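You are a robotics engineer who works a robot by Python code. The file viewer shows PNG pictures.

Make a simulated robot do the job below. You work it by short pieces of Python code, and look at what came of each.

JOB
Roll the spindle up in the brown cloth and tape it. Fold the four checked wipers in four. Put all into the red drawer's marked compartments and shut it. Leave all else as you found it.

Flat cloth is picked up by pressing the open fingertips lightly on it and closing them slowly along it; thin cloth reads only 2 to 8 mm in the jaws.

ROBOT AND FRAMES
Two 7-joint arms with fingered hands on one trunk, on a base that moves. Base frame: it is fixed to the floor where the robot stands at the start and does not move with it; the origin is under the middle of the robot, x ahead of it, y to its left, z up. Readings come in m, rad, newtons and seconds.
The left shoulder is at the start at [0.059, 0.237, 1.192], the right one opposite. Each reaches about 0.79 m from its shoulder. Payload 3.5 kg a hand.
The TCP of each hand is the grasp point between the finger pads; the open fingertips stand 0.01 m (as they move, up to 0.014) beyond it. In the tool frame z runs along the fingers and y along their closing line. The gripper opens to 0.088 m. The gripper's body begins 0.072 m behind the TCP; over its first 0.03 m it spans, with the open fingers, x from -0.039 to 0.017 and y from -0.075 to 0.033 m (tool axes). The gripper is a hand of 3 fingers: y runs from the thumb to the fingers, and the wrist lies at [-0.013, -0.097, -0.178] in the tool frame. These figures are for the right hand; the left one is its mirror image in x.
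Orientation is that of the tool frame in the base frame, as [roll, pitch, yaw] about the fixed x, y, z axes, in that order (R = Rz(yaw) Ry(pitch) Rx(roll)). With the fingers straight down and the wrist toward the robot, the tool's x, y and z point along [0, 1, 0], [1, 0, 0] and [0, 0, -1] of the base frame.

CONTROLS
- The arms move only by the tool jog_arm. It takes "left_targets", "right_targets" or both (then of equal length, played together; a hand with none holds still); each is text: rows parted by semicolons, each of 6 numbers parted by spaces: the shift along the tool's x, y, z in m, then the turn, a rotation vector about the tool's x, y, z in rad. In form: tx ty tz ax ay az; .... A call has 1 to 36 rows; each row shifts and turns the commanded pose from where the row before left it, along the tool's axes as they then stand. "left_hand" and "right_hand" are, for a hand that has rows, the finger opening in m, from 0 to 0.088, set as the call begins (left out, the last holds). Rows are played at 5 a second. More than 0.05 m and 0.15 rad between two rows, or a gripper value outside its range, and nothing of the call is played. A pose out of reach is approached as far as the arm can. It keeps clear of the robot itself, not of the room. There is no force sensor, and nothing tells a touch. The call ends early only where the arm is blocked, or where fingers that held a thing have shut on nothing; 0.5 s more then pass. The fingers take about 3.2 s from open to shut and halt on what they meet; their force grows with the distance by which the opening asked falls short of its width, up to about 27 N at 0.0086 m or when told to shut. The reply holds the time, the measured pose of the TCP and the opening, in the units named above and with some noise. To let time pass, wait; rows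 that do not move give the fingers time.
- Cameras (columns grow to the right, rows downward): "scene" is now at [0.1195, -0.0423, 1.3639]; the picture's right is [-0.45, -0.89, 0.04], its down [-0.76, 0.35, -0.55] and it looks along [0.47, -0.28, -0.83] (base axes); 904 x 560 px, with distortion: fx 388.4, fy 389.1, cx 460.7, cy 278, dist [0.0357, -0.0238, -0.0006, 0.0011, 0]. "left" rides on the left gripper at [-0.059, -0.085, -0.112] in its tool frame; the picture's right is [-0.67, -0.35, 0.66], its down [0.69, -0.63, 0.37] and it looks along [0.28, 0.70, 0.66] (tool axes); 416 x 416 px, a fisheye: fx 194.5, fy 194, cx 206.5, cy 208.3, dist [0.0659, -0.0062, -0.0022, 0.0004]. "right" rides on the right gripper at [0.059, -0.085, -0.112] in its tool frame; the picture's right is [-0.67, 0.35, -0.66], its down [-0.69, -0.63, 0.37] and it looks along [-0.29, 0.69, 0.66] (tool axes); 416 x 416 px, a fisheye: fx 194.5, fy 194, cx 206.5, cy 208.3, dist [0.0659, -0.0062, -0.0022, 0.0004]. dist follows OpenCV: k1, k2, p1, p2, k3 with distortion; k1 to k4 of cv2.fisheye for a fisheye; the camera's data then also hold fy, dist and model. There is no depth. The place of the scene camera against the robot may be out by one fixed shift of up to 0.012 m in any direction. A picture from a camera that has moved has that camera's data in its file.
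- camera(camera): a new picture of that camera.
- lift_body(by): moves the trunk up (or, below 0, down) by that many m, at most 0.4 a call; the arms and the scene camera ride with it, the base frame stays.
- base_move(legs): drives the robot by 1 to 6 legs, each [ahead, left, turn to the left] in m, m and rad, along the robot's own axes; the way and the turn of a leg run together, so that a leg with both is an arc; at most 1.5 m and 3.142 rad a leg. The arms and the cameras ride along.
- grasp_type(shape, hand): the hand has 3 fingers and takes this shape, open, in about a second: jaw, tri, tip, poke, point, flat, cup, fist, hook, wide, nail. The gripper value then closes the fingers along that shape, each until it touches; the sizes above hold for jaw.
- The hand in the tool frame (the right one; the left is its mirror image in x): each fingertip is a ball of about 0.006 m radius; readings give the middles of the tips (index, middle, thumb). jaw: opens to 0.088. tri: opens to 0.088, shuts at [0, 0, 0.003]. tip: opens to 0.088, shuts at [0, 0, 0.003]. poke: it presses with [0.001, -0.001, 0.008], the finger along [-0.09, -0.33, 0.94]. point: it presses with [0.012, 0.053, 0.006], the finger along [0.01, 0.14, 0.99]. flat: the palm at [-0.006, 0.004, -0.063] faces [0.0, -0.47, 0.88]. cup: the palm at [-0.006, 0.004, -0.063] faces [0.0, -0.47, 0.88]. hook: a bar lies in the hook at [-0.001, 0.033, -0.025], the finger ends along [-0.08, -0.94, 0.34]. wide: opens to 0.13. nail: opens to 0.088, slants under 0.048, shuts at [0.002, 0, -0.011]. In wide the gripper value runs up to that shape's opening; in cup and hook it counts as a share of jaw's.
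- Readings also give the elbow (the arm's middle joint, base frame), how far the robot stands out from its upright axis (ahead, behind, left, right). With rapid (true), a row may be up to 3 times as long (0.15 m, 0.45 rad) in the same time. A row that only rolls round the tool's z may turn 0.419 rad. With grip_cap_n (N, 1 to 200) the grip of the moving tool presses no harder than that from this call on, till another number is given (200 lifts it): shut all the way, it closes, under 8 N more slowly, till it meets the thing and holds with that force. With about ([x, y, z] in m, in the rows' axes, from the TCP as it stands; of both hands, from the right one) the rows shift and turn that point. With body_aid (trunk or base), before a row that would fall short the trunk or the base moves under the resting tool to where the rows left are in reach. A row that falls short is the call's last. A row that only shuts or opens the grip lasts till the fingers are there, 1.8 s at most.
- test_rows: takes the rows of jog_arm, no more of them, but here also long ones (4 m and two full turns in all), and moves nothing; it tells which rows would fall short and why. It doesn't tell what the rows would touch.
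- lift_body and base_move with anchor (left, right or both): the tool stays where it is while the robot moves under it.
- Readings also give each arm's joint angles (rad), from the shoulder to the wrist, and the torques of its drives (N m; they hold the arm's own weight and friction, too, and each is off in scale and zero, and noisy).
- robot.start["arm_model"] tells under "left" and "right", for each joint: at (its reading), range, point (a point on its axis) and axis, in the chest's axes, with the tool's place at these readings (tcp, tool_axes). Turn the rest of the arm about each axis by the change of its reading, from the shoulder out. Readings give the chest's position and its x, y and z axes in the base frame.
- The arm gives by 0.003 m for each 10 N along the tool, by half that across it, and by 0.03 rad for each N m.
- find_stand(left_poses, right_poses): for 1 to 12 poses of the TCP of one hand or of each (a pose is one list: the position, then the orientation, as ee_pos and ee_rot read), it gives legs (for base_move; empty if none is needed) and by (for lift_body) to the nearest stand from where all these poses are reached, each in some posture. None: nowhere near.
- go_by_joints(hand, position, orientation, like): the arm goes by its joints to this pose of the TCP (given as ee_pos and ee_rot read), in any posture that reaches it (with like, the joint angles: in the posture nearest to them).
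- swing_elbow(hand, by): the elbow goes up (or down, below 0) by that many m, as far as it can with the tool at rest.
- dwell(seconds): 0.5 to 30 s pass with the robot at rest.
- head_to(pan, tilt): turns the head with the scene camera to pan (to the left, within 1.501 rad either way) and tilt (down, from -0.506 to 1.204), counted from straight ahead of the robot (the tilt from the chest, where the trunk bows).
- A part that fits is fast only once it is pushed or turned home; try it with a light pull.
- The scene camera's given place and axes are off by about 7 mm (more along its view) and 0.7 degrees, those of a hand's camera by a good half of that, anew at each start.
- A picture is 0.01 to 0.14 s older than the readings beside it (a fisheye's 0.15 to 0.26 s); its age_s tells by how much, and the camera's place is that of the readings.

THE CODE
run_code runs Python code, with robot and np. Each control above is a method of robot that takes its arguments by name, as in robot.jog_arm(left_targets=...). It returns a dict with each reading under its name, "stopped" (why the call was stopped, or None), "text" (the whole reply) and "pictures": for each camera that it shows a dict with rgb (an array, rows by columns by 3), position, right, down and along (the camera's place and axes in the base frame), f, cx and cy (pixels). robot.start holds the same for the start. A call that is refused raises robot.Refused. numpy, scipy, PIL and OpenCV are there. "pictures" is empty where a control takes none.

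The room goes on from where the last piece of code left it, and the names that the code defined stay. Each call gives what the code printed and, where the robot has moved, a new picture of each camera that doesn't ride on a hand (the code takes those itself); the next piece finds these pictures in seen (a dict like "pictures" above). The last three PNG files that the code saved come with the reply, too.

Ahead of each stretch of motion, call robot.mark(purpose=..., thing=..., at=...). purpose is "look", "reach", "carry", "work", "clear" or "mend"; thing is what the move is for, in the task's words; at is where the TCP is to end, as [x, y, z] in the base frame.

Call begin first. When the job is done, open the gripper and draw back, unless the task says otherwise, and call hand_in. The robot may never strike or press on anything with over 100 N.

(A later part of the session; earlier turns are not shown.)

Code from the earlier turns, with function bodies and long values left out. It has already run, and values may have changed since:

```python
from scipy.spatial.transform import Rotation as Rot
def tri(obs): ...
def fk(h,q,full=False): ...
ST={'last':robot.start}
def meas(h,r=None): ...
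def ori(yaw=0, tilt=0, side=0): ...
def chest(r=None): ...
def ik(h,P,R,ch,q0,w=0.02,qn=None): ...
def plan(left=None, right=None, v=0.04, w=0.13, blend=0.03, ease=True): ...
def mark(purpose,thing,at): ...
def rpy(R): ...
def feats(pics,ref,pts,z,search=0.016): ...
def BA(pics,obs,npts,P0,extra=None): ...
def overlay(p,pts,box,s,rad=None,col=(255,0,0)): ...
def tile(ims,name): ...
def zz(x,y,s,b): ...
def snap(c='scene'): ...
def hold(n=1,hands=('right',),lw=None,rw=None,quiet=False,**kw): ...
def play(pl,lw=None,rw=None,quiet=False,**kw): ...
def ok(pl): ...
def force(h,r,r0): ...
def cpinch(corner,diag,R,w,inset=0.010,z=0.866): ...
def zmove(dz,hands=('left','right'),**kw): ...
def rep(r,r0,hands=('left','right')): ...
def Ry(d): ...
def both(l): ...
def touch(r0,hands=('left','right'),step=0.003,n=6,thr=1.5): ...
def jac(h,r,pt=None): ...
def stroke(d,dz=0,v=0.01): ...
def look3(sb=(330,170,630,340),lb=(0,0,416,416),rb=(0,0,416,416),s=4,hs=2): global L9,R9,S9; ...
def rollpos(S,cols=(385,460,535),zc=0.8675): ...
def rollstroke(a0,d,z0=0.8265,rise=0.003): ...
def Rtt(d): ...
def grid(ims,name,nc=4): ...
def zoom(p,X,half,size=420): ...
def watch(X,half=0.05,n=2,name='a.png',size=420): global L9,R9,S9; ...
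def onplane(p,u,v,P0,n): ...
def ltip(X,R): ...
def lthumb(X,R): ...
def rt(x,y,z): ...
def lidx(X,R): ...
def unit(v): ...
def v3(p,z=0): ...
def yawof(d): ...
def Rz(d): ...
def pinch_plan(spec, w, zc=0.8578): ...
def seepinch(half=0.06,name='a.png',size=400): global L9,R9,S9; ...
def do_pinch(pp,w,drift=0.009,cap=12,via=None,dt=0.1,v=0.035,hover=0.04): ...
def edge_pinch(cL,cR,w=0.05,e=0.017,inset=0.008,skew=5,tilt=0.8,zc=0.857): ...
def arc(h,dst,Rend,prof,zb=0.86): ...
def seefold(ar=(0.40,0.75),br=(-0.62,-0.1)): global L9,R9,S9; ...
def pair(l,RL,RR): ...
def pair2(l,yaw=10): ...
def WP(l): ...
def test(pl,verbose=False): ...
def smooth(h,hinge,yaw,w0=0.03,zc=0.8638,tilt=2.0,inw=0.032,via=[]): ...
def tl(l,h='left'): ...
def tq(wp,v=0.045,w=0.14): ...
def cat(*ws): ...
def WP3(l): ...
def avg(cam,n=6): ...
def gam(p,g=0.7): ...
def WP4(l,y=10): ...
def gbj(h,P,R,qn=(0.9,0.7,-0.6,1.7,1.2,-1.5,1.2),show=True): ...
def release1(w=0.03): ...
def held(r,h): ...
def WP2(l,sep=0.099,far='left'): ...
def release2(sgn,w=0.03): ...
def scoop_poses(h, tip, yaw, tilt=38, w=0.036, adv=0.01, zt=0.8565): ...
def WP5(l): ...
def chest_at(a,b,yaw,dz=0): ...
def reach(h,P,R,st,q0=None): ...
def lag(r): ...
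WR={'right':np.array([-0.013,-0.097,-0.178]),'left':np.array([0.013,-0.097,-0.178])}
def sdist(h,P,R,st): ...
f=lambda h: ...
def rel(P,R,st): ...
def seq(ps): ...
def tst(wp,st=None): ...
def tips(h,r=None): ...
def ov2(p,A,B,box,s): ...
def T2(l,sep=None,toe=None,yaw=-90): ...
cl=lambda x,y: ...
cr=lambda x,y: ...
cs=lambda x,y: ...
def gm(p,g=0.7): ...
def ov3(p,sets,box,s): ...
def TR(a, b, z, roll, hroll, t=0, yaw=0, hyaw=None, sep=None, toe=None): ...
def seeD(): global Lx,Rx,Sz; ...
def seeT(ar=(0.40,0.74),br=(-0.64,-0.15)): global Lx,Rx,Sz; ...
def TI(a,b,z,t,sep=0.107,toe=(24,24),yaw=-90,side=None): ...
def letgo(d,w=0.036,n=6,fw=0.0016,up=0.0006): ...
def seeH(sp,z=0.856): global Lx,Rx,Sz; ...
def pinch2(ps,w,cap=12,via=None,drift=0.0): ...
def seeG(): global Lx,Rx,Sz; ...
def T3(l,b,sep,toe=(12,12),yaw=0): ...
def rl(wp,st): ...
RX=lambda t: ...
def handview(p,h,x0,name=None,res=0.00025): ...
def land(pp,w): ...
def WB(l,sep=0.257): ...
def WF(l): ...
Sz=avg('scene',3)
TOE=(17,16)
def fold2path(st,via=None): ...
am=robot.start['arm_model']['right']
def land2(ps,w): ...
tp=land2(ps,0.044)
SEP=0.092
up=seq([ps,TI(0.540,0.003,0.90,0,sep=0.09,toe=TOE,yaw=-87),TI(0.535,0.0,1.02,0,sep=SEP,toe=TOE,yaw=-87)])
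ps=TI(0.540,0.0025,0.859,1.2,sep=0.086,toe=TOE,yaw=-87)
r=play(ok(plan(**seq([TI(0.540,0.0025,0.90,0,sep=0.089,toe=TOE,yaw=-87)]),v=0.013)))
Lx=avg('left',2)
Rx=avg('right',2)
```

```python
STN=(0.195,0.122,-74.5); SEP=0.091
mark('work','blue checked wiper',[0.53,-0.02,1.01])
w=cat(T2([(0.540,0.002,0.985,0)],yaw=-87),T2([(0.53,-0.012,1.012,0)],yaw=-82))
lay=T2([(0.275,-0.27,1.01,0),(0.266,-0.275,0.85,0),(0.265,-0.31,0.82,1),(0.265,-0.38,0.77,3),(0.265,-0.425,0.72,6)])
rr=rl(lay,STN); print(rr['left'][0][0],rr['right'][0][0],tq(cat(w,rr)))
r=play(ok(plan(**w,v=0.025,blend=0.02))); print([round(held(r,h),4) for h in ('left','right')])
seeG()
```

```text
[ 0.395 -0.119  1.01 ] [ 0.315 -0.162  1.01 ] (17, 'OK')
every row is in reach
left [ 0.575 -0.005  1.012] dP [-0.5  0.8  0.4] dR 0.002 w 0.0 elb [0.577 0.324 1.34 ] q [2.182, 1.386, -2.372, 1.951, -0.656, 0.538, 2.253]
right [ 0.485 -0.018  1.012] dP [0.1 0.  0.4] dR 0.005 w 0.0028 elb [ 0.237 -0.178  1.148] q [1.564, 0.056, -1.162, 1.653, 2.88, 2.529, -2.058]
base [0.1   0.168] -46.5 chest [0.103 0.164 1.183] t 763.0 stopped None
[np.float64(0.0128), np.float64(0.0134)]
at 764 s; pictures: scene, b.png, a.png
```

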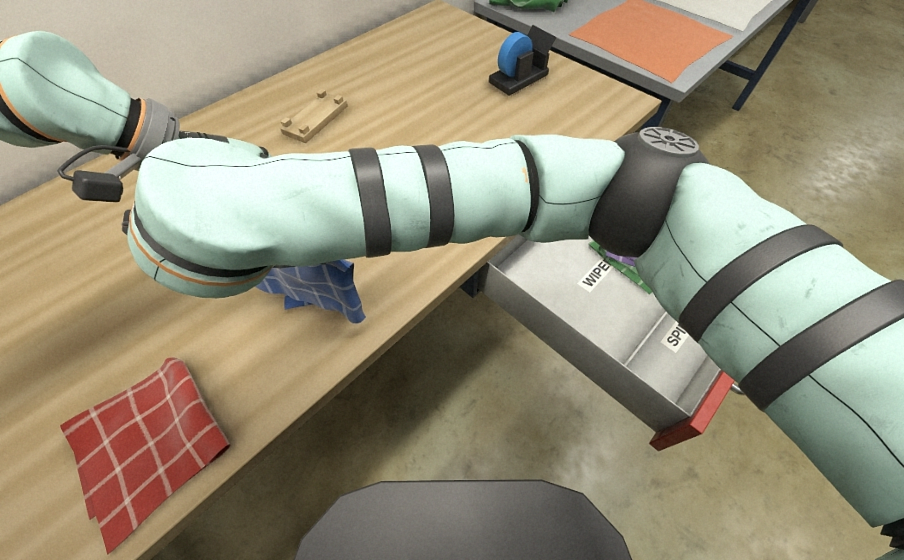

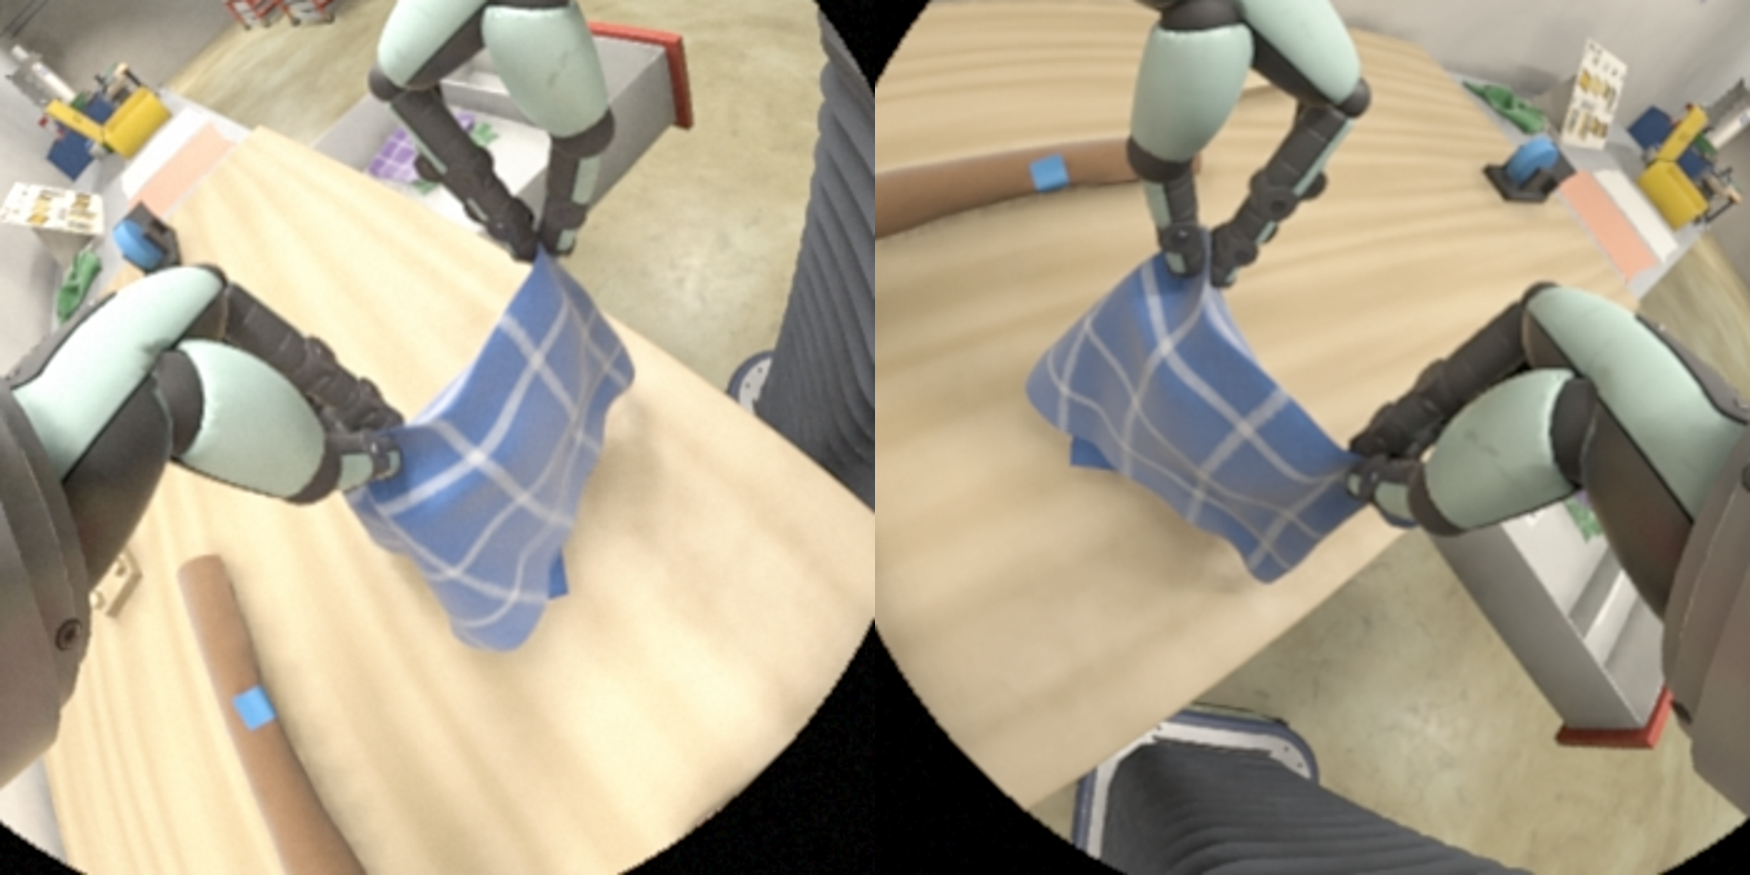

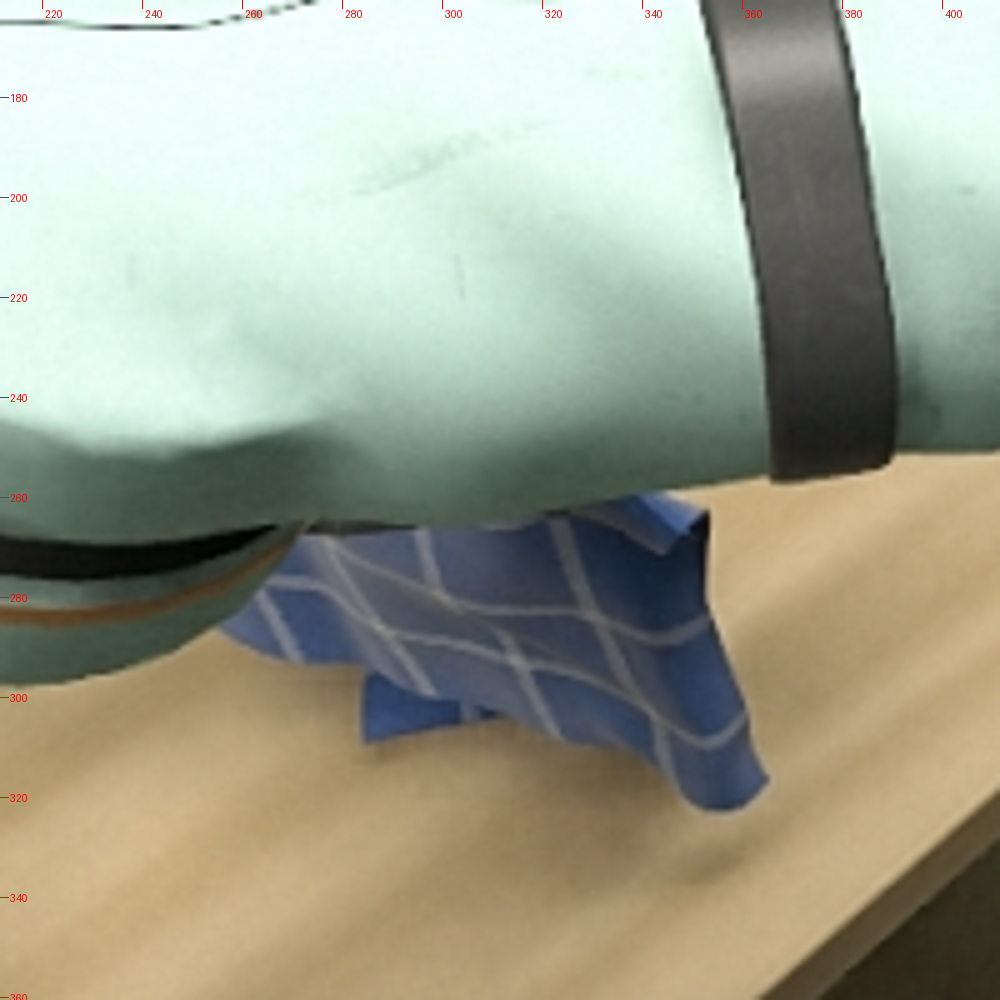

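```python
print('odd',tri([(Sz,284.5,309),(Rx,(1071-875)/2.5,66+465/2.5)]),tri([(Sz,284.5,309),(Lx,66+567/2.5,66+595/2.5)]))
print('near thumb-side corner',tri([(Sz,356,322),(Rx,(1268-875)/2.5,66+582/2.5)]))
print('far thumb-side corner',tri([(Lx,66+500/2.5,66+650/2.5),(Rx,(1030-875)/2.5,66+392/2.5)]))
Lx=avg('left',4);Rx=avg('right',4)
tile([overlay(gm(Lx,.8),[],(190,150,340,340),5.5),overlay(gm(Rx,.8),[],(50,140,230,320),5.5)],'b.png')
```

```text
odd (array([0.57 , 0.047, 0.854]), [0.0002, 0.0002]) (array([0.573, 0.048, 0.85 ]), [0.0005, 0.0005])
near thumb-side corner (array([ 0.459, -0.006,  0.885]), [0.0001, 0.0001])
far thumb-side corner (array([0.619, 0.05 , 0.858]), [0.0014, 0.0014])
at 764 s; pictures: b.png
```

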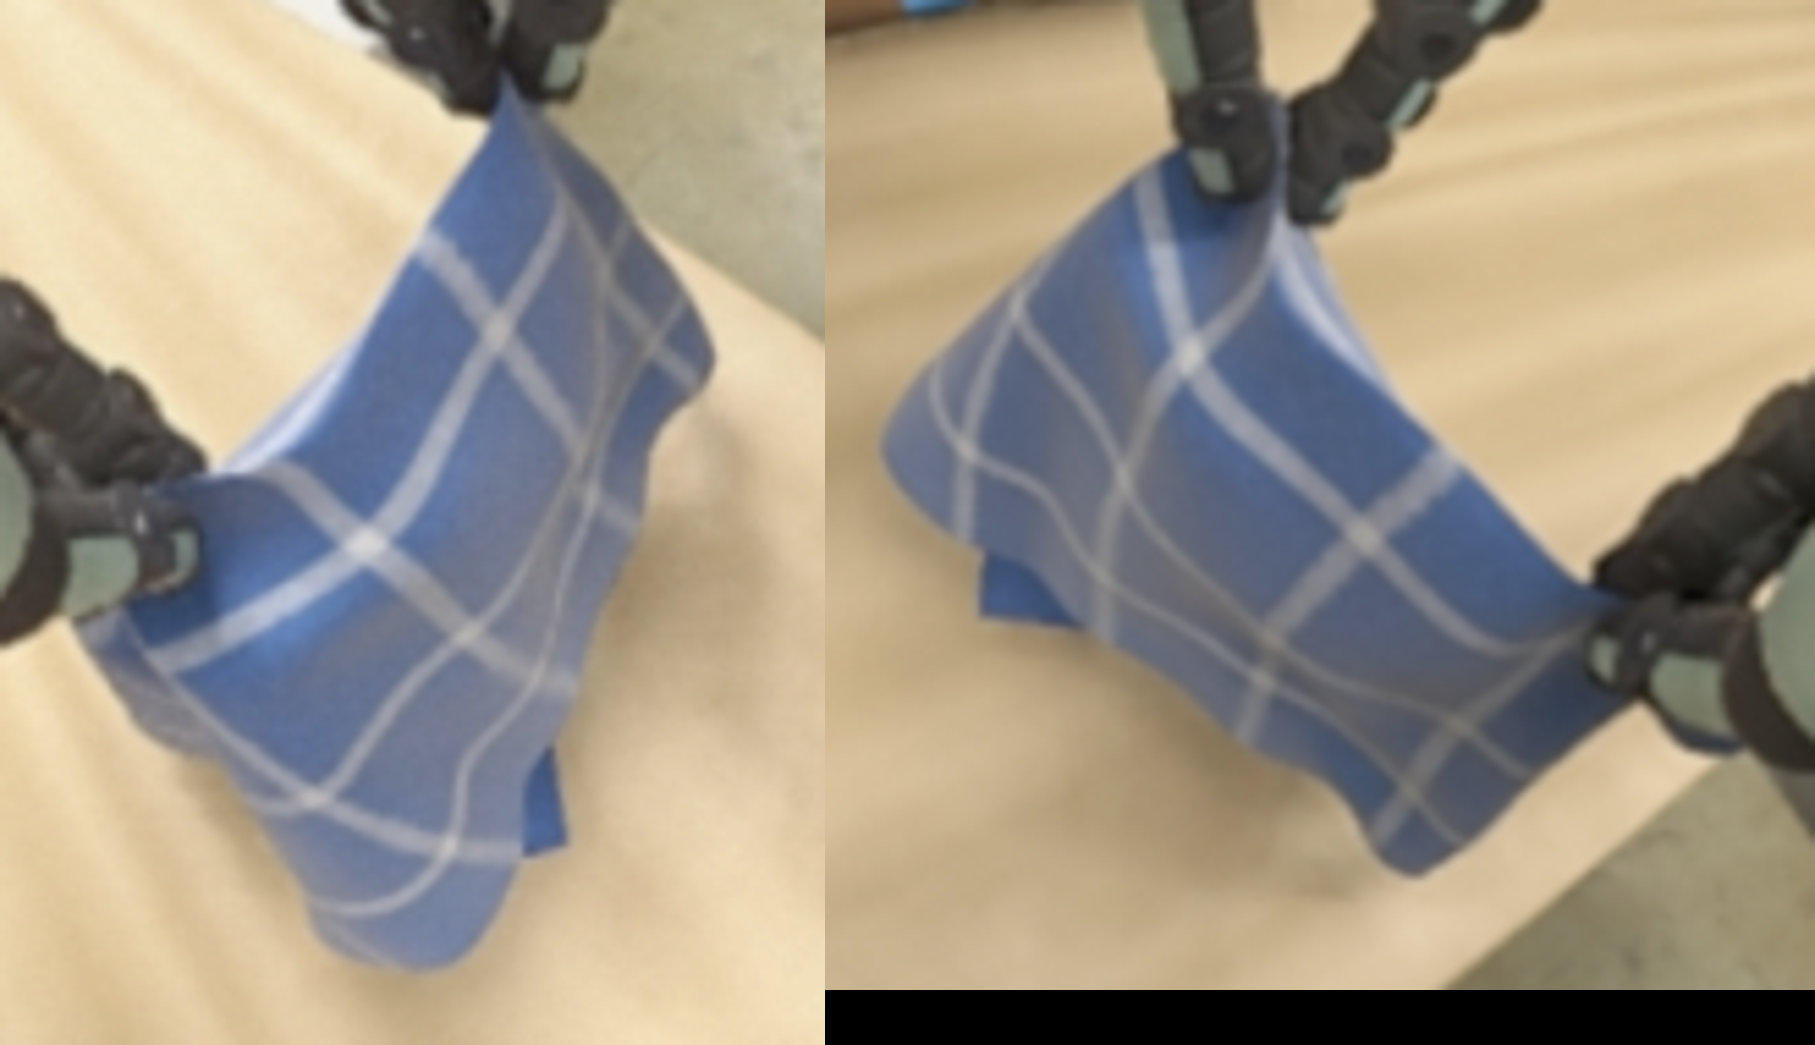

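```python
w=cat(T2([(0.532,-0.05,1.012,0)],yaw=-85),T2([(0.535,-0.10,0.988,1),(0.538,-0.15,0.952,3),(0.54,-0.19,0.905,5),(0.54,-0.21,0.868,6)],yaw=-89))
print(tq(w))
mark('mend','blue checked wiper',[0.54,-0.21,0.868])
r=play(ok(plan(**w,v=0.022,blend=0.02))); print([round(held(r,h),4) for h in ('left','right')])
seeT((0.42,0.68),(-0.28,0.06))
```

```text
(7, 'OK')
every row is in reach
left [ 0.584 -0.21   0.869] dP [-1.1 -0.4  0.6] dR 0.005 w 0.0 elb [0.572 0.133 1.172] q [1.524, 0.665, -1.861, 1.005, -0.52, 0.658, 1.883]
right [ 0.495 -0.21   0.869] dP [0.4 0.5 1.2] dR 0.003 w 0.0028 elb [ 0.152 -0.208  1.019] q [1.054, 0.183, -1.014, 1.407, 2.628, 1.988, -2.126]
base [0.1   0.168] -46.5 chest [0.103 0.164 1.185] t 767.4 stopped None
[np.float64(0.0128), np.float64(0.0134)]
at 767 s; pictures: scene, b.png, c.png
```

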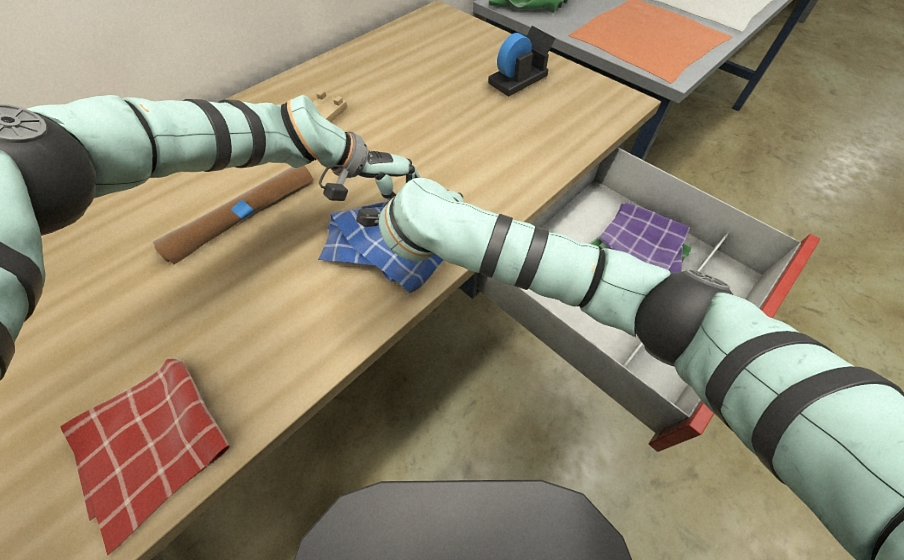

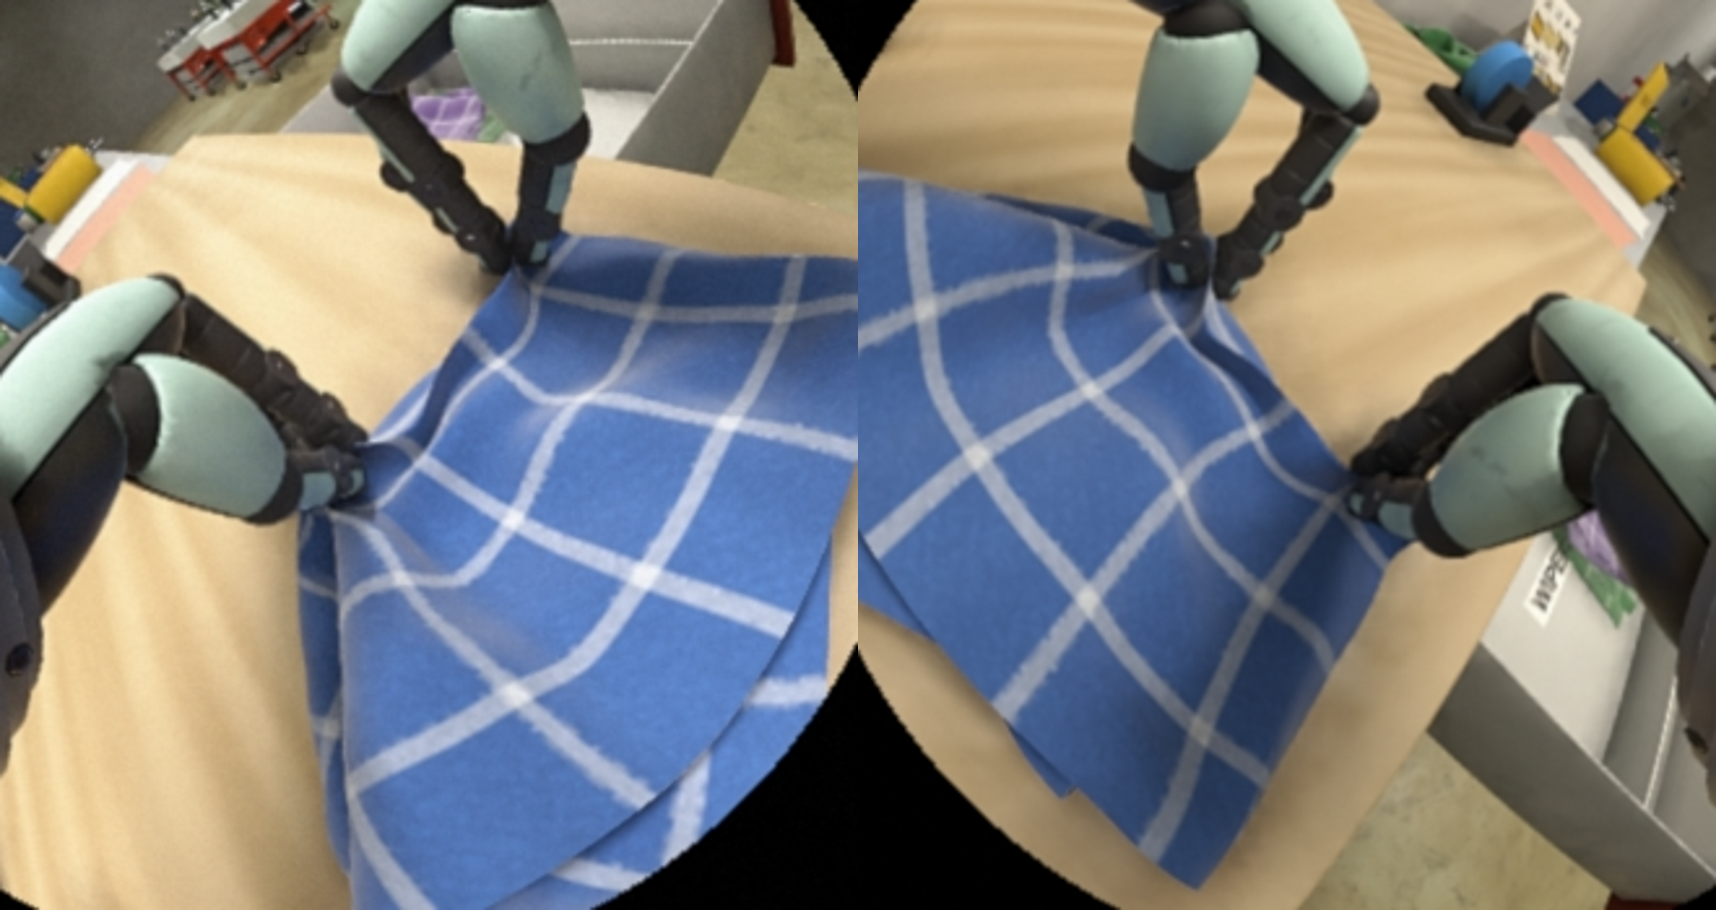

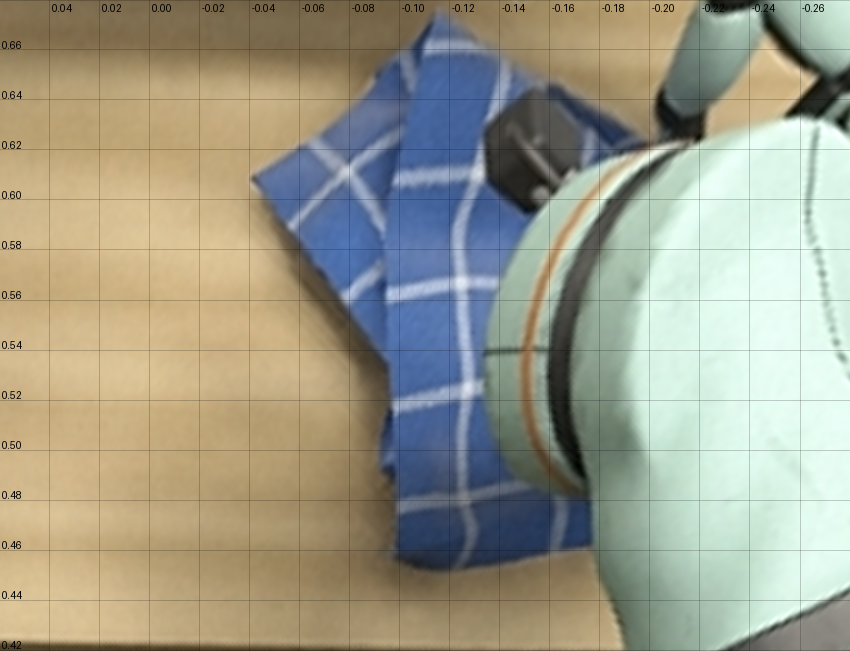

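```python
mark('clear','blue checked wiper',[0.54,-0.21,0.91])
pl=seq([TI(0.54,-0.21-0.0003*i,0.868+0.0008*i,6+0.6*i,sep=SEP,toe=TOE,yaw=-89) for i in range(1,6)])
play(ok(pl),lw=0.028,rw=0.028,quiet=True)
w=cat(T2([(0.54,-0.208,0.915,8)],yaw=-89),dict(left=[([0.605,-0.13,0.93],ori(-95,3,-6)),([0.607,-0.06,0.90],ori(-88,1.2))],right=[([0.482,-0.16,0.93],ori(-58,3,6)),([0.474,-0.114,0.90],ori(-48,1.2))]))
print(tq(w))
mark('mend','blue checked wiper',[0.54,-0.085,0.90])
r=play(ok(plan(**w,v=[0.018,0.035,0.03],blend=0.015)))
seeT((0.42,0.72),(-0.28,0.06))
```

```text
every row is in reach
(6, 'OK')
every row is in reach
left [ 0.607 -0.06   0.901] dP [-0.1  0.1  0.9] dR 0.002 w 0.0288 elb [0.589 0.22  1.304] q [1.96, 1.035, -2.452, 1.819, -0.445, -0.061, 2.44]
right [ 0.474 -0.114  0.9  ] dP [ 0.  -0.   0.4] dR 0.002 w 0.0255 elb [ 0.159 -0.203  1.023] q [1.075, 0.159, -1.047, 1.649, 2.674, 2.152, -2.525]
base [0.1   0.168] -46.5 chest [0.103 0.164 1.185] t 771.0 stopped None
at 771 s; pictures: scene, b.png, c.png
```

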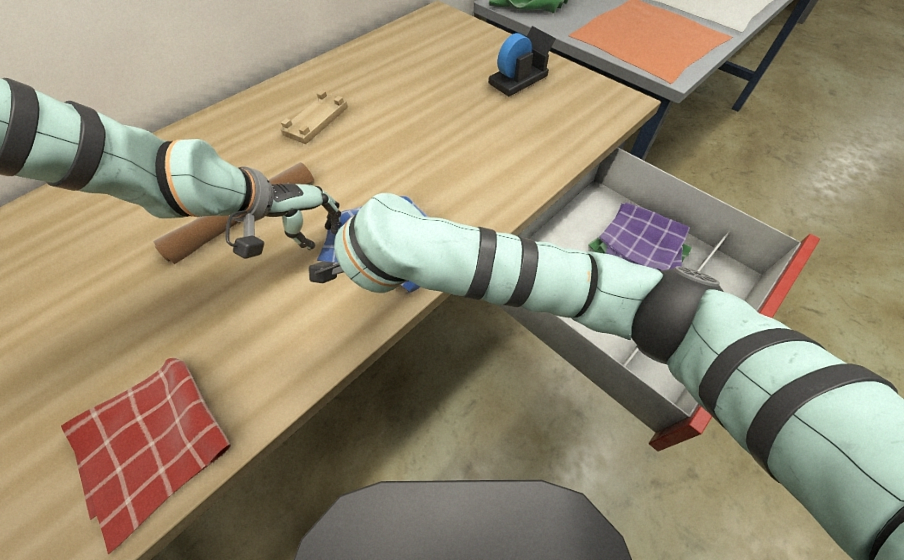

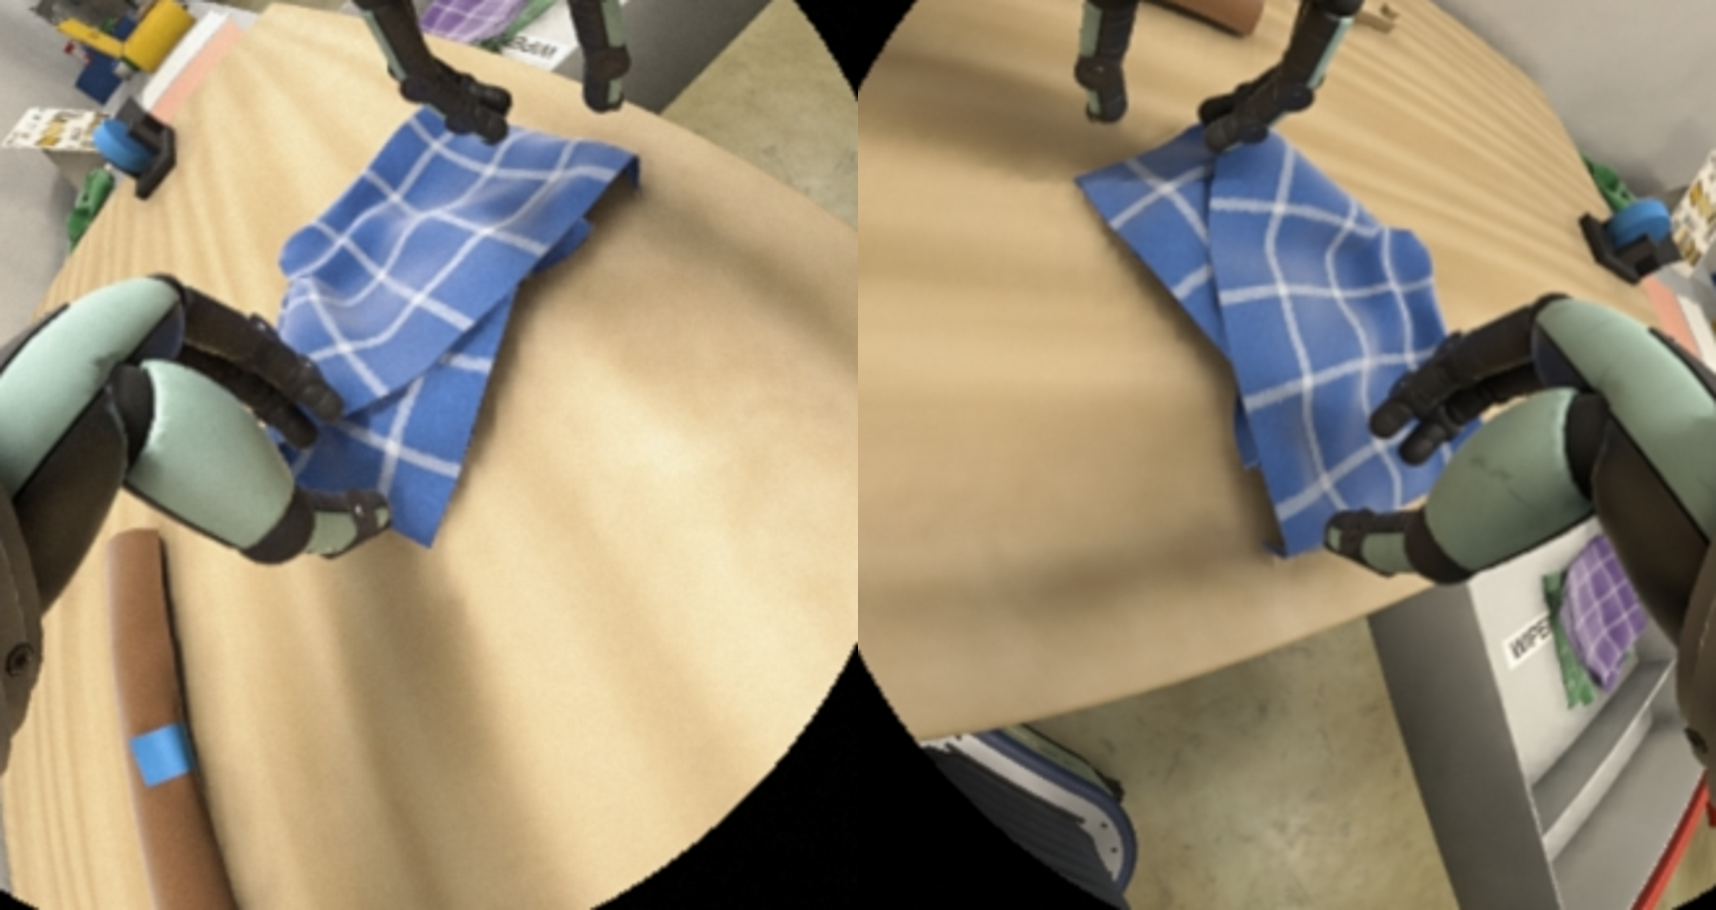

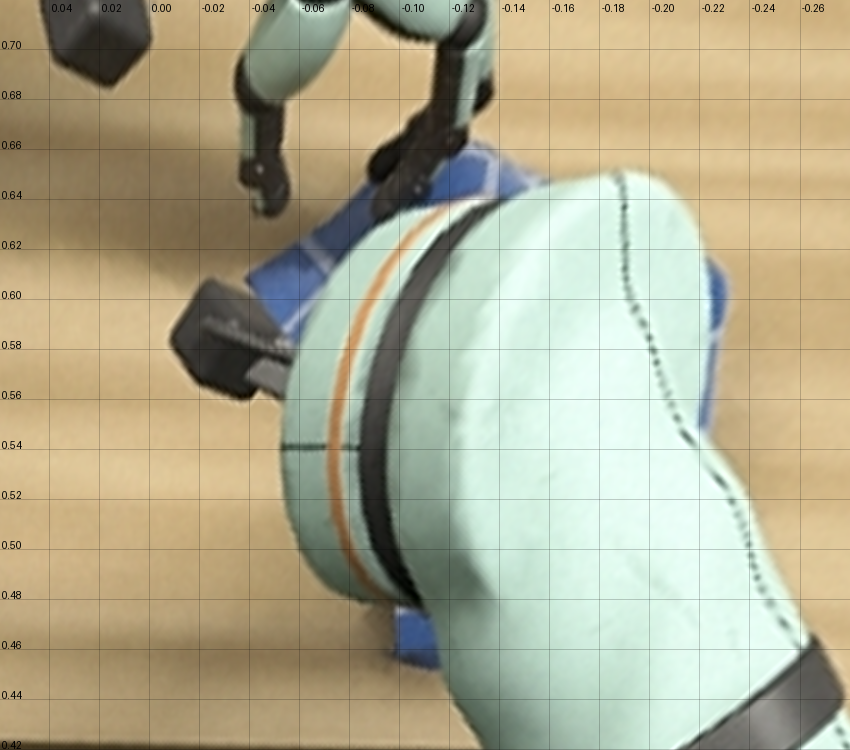

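```python
print('C1',tri([(Lx,86+430/2.6,66+547/2.6),(Rx,(1075-858)/2.6,66+180/2.6)]))
print('B1 top',tri([(Lx,86+637/2.6,66+156/2.6),(Rx,(1287-858)/2.6,66+555/2.6)]),'B1 tip',tri([(Lx,86+638/2.6,66+190/2.6),(Rx,(1265-858)/2.6,66+545/2.6)]))
print('B2',tri([(Lx,86+591/2.6,66+228/2.6),(Rx,(1247-858)/2.6,66+468/2.6)]))
tile([overlay(gm(Lx,.8),[],(270,90,360,180),9),overlay(gm(Rx,.8),[],(125,210,215,300),9)],'b.png')
st=(0.055,0.0,0)
pin=dict(left=[([0.607,-0.06,0.858],ori(-88,1.2))],right=[([0.47,-0.114,0.858],ori(-55,1.2))])
lift=dict(left=[([0.62,-0.03,1.0],ori(-90,0,-5))],right=[([0.45,-0.15,1.0],ori(-50,0,10))])
def WC(l,bL=0.119,bR=-0.137,yl=-60):
    return dict(left=[([a,bL,z],Rot.from_euler('y',-t,degrees=True).as_matrix()@Rot.from_euler('x',-s*0.6,degrees=True).as_matrix()@ori(yl)) for a,z,t,s,y in l],right=[([a,bR,z],ori(y,t,s)) for a,z,t,s,y in l])
comb=WC([(0.53,1.195,-6,30,10),(0.385,1.17,-24,34,16),(0.395,0.92,-26,35,26),(0.44,0.873,-28,33,28),(0.50,0.870,-28,32,28),(0.728,0.874,3,32,12)])
print(tq(cat(pin,lift,rl(comb,st))))
```

```text
C1 (array([ 0.616, -0.04 ,  0.843]), [0.001, 0.001])
B1 top (array([ 0.455, -0.098,  0.857]), [0.001, 0.001]) B1 tip (array([ 0.46 , -0.099,  0.841]), [0.0015, 0.0015])
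B2 (array([ 0.489, -0.095,  0.85 ]), [0.001, 0.001])
(27, 'left hand would fall short: row 27 (row 27: the arm is stretched; short by 0.006 m and 0.017 rad; the last pos | right hand would fall short: row 8, 9, 10, 13, 15, 16, 17, 18, 19, 20, 21, 22, 25 (row 8: joint 5, 7 at its en')
at 771 s; pictures: scene, b.png
```

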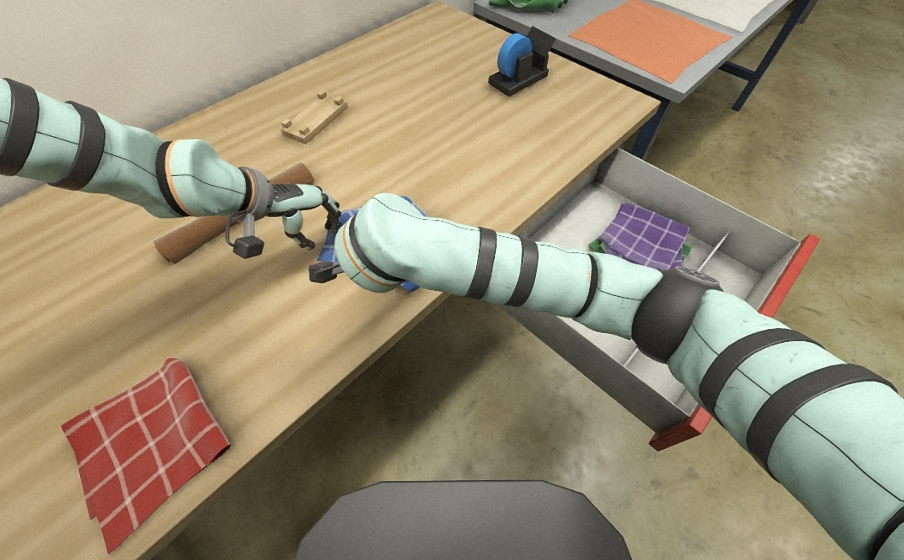

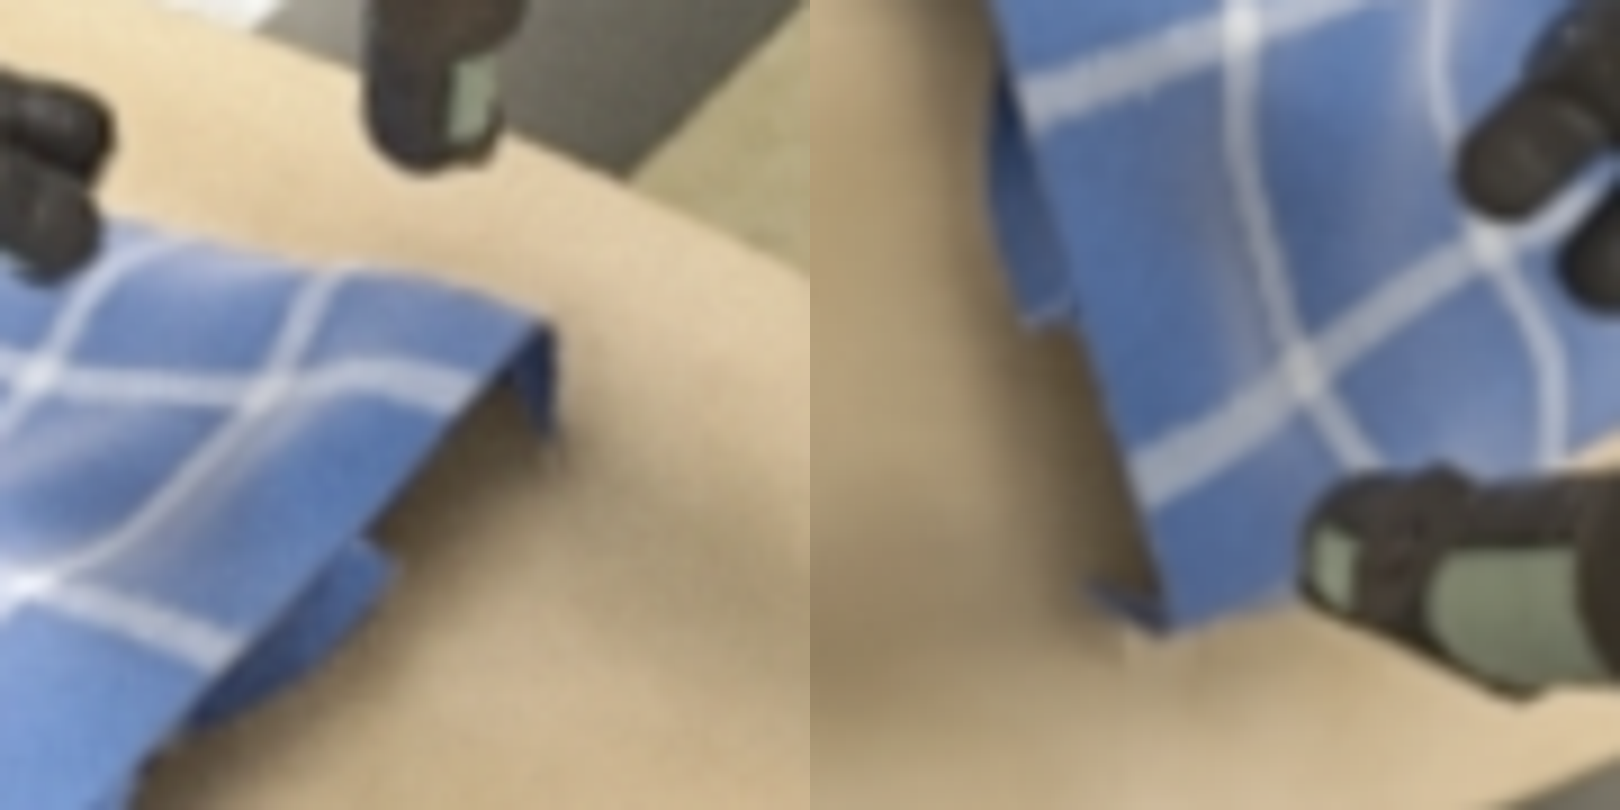

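```python
ch=chest(); q0=np.array(ST['last']['right_joint angles'])
def jpath(h,qa,qb,n=11):
    s=1 if h=='right' else -1
    for u in np.linspace(0,1,n):
        p,Rr_=fk(h,qa+(qb-qa)*u); P=ch[0]+ch[1]@p; R=ch[1]@Rr_
        print('%.1f'%u,P.round(3),'cam',(P+R@np.array([s*0.059,-0.085,-0.112])).round(3),'wrist',(P+R@WR[h]).round(3))
for tgt in [([0.46,-0.14,0.97],ori(-55,2,6))]:
    for qn in [(1.5,0.6,-1.7,1.8,0.9,-1.2,1.0),(1.1,0.2,-1.1,1.7,0.0,-2.0,0.6)]:
        q1,e1,e2=ik('right',*tgt,ch,np.array(qn)); print(q1.round(2),e1,e2); jpath('right',q0,q1)
```

```text
[ 1.78  0.48 -1.62  1.83  1.44 -1.65  2.55] 3.279100839798984e-05 0.0003046538775875713
0.0 [ 0.474 -0.113  0.902] cam [ 0.46  -0.008  1.012] wrist [ 0.397 -0.046  1.078]
0.1 [ 0.548 -0.124  0.976] cam [ 0.485 -0.011  1.057] wrist [ 0.396 -0.043  1.085]
0.2 [ 0.59  -0.089  1.062] cam [0.479 0.006 1.106] wrist [ 0.395 -0.041  1.091]
0.3 [ 0.593 -0.02   1.126] cam [0.449 0.029 1.138] wrist [ 0.393 -0.041  1.097]
0.4 [0.564 0.056 1.146] cam [0.412 0.042 1.15 ] wrist [ 0.391 -0.042  1.102]
0.5 [0.518 0.112 1.123] cam [0.384 0.045 1.151] wrist [ 0.389 -0.044  1.108]
0.6 [0.475 0.13  1.07 ] cam [0.374 0.045 1.146] wrist [ 0.387 -0.048  1.114]
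0.7 [0.445 0.106 1.008] cam [0.379 0.045 1.132] wrist [ 0.384 -0.053  1.12 ]
0.8 [0.434 0.044 0.96 ] cam [0.396 0.037 1.107] wrist [ 0.381 -0.059  1.127]
0.9 [ 0.441 -0.044  0.942] cam [0.421 0.008 1.084] wrist [ 0.378 -0.066  1.134]
1.0 [ 0.46 -0.14  0.97] cam [ 0.447 -0.04   1.085] wrist [ 0.375 -0.074  1.142]
[ 0.65 -0.39 -0.38  1.79  0.27 -2.23  1.39] 1.650990985959776e-05 0.00017714613350191055
0.0 [ 0.474 -0.113  0.902] cam [ 0.46  -0.008  1.012] wrist [ 0.397 -0.046  1.078]
0.1 [ 0.555 -0.116  0.988] cam [ 0.486 -0.004  1.065] wrist [ 0.397 -0.038  1.088]
0.2 [ 0.59  -0.093  1.096] cam [0.482 0.012 1.12 ] wrist [ 0.396 -0.032  1.099]
0.3 [ 0.583 -0.045  1.185] cam [0.455 0.033 1.156] wrist [ 0.395 -0.029  1.109]
0.4 [0.558 0.015 1.23 ] cam [0.425 0.052 1.165] wrist [ 0.394 -0.029  1.119]
0.5 [0.539 0.068 1.225] cam [0.403 0.061 1.157] wrist [ 0.392 -0.032  1.127]
0.6 [0.539 0.093 1.182] cam [0.395 0.061 1.144] wrist [ 0.39  -0.037  1.134]
0.7 [0.549 0.077 1.119] cam [0.399 0.054 1.132] wrist [ 0.387 -0.044  1.139]
0.8 [0.551 0.021 1.054] cam [0.415 0.038 1.121] wrist [ 0.384 -0.053  1.143]
0.9 [ 0.525 -0.059  1.001] cam [0.436 0.009 1.105] wrist [ 0.38  -0.063  1.144]
1.0 [ 0.46 -0.14  0.97] cam [ 0.447 -0.04   1.084] wrist [ 0.375 -0.074  1.142]
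at 771 s; pictures: none, as the robot has not moved
```

```python
A=([0.40,-0.33,0.96],ori(-70,8,6))
print(tq(dict(right=[A])))
qa,e1,e2=ik('right',*A,ch,q0); print(qa.round(2),e1,e2)
Bp=([0.44,-0.22,0.95],ori(-62,4,6))
q1,e1,e2=ik('right',*Bp,ch,np.array((1.5,0.6,-1.7,1.8,0.9,-1.2,1.0))); print(q1.round(2),e1,e2); jpath('right',qa,q1)
P,R=meas('left'); print('left wrist',P+R@WR['left'],'cam',P+R@np.array([-0.059,-0.085,-0.112]))
```

```text
(7, 'OK')
[ 0.96  0.57 -0.74  1.79  2.7   2.1  -2.5 ] 8.068197144370488e-06 5.338455265454079e-05
[ 1.62  0.62 -1.57  1.82  1.32 -1.69  2.52] 3.2595785384363605e-05 0.00029616655240690667
0.0 [ 0.4  -0.33  0.96] cam [ 0.41  -0.219  1.065] wrist [ 0.329 -0.228  1.12 ]
0.1 [ 0.468 -0.342  1.039] cam [ 0.436 -0.211  1.11 ] wrist [ 0.338 -0.211  1.124]
0.2 [ 0.52  -0.3    1.122] cam [ 0.438 -0.175  1.153] wrist [ 0.346 -0.195  1.126]
0.3 [ 0.545 -0.216  1.179] cam [ 0.42  -0.129  1.175] wrist [ 0.352 -0.181  1.128]
0.4 [ 0.543 -0.119  1.189] cam [ 0.393 -0.093  1.178] wrist [ 0.356 -0.169  1.128]
0.5 [ 0.521 -0.038  1.155] cam [ 0.373 -0.071  1.17 ] wrist [ 0.359 -0.159  1.127]
0.6 [0.49  0.003 1.09 ] cam [ 0.367 -0.057  1.157] wrist [ 0.361 -0.15   1.126]
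0.7 [ 0.461 -0.002  1.018] cam [ 0.375 -0.047  1.135] wrist [ 0.362 -0.144  1.124]
0.8 [ 0.442 -0.05   0.958] cam [ 0.394 -0.049  1.103] wrist [ 0.363 -0.14   1.122]
0.9 [ 0.435 -0.129  0.931] cam [ 0.416 -0.072  1.071] wrist [ 0.362 -0.138  1.12 ]
1.0 [ 0.44 -0.22  0.95] cam [ 0.438 -0.116  1.061] wrist [ 0.361 -0.139  1.118]
left wrist [0.616 0.041 1.077] cam [0.545 0.025 1.011]
at 771 s; pictures: scene
```

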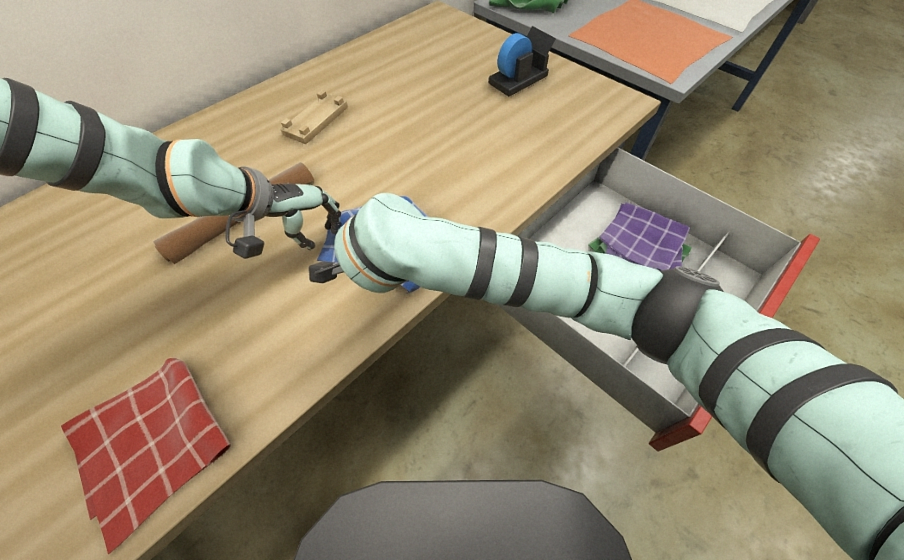

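```python
A=([0.38,-0.34,0.96],ori(-68,8,6))
print(tq(dict(right=[A])))
qa,e1,e2=ik('right',*A,ch,q0); print(qa.round(2),e1,e2)
Bp=([0.445,-0.22,0.95],ori(-25,3,8))
q1,e1,e2=ik('right',*Bp,ch,np.array((1.6,0.6,-1.7,1.8,1.3,-1.2,1.4))); print(q1.round(2),e1,e2); jpath('right',qa,q1)
print(ik('right',[0.468,-0.113,0.858],ori(-30,1.2),ch,q1)[0].round(2))
```

```text
(7, 'OK')
[ 0.9   0.62 -0.69  1.86  2.74  2.05 -2.53] 1.0387879885145503e-05 7.19918546866214e-05
[ 1.53  0.81 -1.51  1.83  1.14 -1.02  1.6 ] 5.3087047568844485e-06 7.300771414633846e-05
0.0 [ 0.38 -0.34  0.96] cam [ 0.386 -0.229  1.065] wrist [ 0.306 -0.24   1.12 ]
0.1 [ 0.433 -0.364  1.029] cam [ 0.41  -0.231  1.099] wrist [ 0.314 -0.229  1.122]
0.2 [ 0.478 -0.347  1.105] cam [ 0.418 -0.21   1.135] wrist [ 0.321 -0.22   1.123]
0.3 [ 0.508 -0.292  1.165] cam [ 0.411 -0.175  1.158] wrist [ 0.326 -0.212  1.124]
0.4 [ 0.521 -0.216  1.191] cam [ 0.393 -0.14   1.162] wrist [ 0.33  -0.206  1.123]
0.5 [ 0.519 -0.142  1.178] cam [ 0.371 -0.116  1.152] wrist [ 0.333 -0.202  1.122]
0.6 [ 0.506 -0.091  1.133] cam [ 0.355 -0.104  1.138] wrist [ 0.335 -0.199  1.121]
0.7 [ 0.488 -0.073  1.071] cam [ 0.347 -0.101  1.123] wrist [ 0.336 -0.199  1.12 ]
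0.8 [ 0.47  -0.094  1.01 ] cam [ 0.35  -0.104  1.105] wrist [ 0.336 -0.201  1.119]
0.9 [ 0.455 -0.146  0.966] cam [ 0.363 -0.117  1.084] wrist [ 0.335 -0.204  1.119]
1.0 [ 0.445 -0.22   0.95 ] cam [ 0.381 -0.143  1.065] wrist [ 0.333 -0.209  1.119]
[ 1.46  0.37 -1.61  1.69  1.03 -1.41  2.03]
at 771 s; pictures: scene
```

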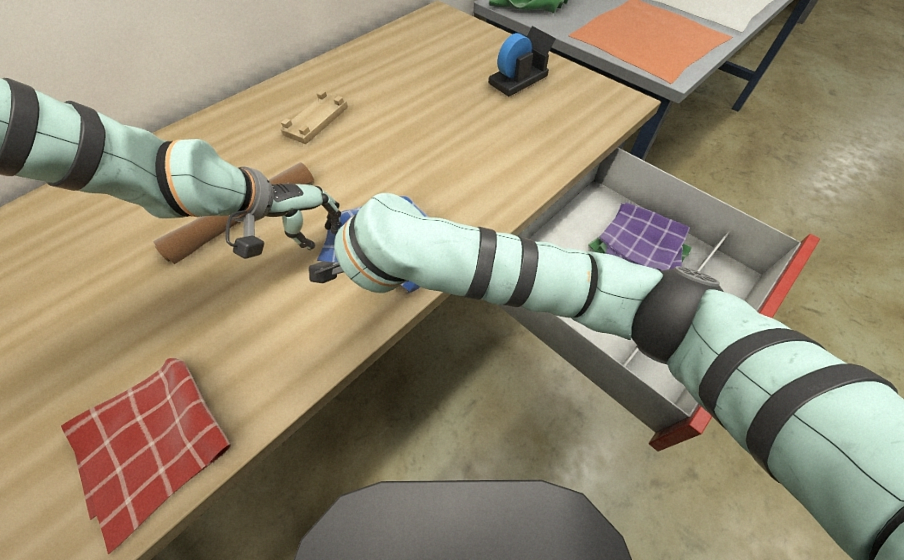

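```python
mark('mend','blue checked wiper',[0.467,-0.113,0.90])
play(ok(plan(right=[([0.45,-0.17,0.945],ori(-55,4,4)),A],v=0.045)),rw=0.024,quiet=True)
r=gbj('right',*Bp,qn=q1,show=False)
r=play(ok(plan(right=[([0.464,-0.114,0.895],ori(-32,1.2))],v=0.04)))
seeT((0.42,0.72),(-0.28,0.06))
```

```text
every row is in reach
None
left [ 0.607 -0.06   0.901] dP [-0.4 -0.2  1.1] dR 0.000 w 0.0288 elb [0.589 0.22  1.304] q [1.963, 1.037, -2.454, 1.819, -0.445, -0.059, 2.44]
right [ 0.445 -0.22   0.95 ] dP [-0.1  0.1  0.4] dR 0.007 w 0.0227 elb [ 0.077 -0.325  1.192] q [1.511, 0.806, -1.478, 1.834, 1.154, -1.047, 1.587]
base [0.1   0.168] -46.5 chest [0.102 0.163 1.184] t 777.0 stopped None
every row is in reach
left [ 0.607 -0.06   0.901] dP [-0.1 -0.   1. ] dR 0.000 w 0.0288 elb [0.589 0.22  1.304] q [1.963, 1.035, -2.454, 1.819, -0.445, -0.059, 2.44]
right [ 0.464 -0.114  0.895] dP [ 0.4  0.5 -0.1] dR 0.004 w 0.0227 elb [ 0.173 -0.263  1.156] q [1.525, 0.407, -1.562, 1.766, 1.14, -1.517, 2.084]
base [0.1   0.168] -46.5 chest [0.103 0.164 1.184] t 778.5 stopped None
at 778 s; pictures: scene, b.png, c.png
```

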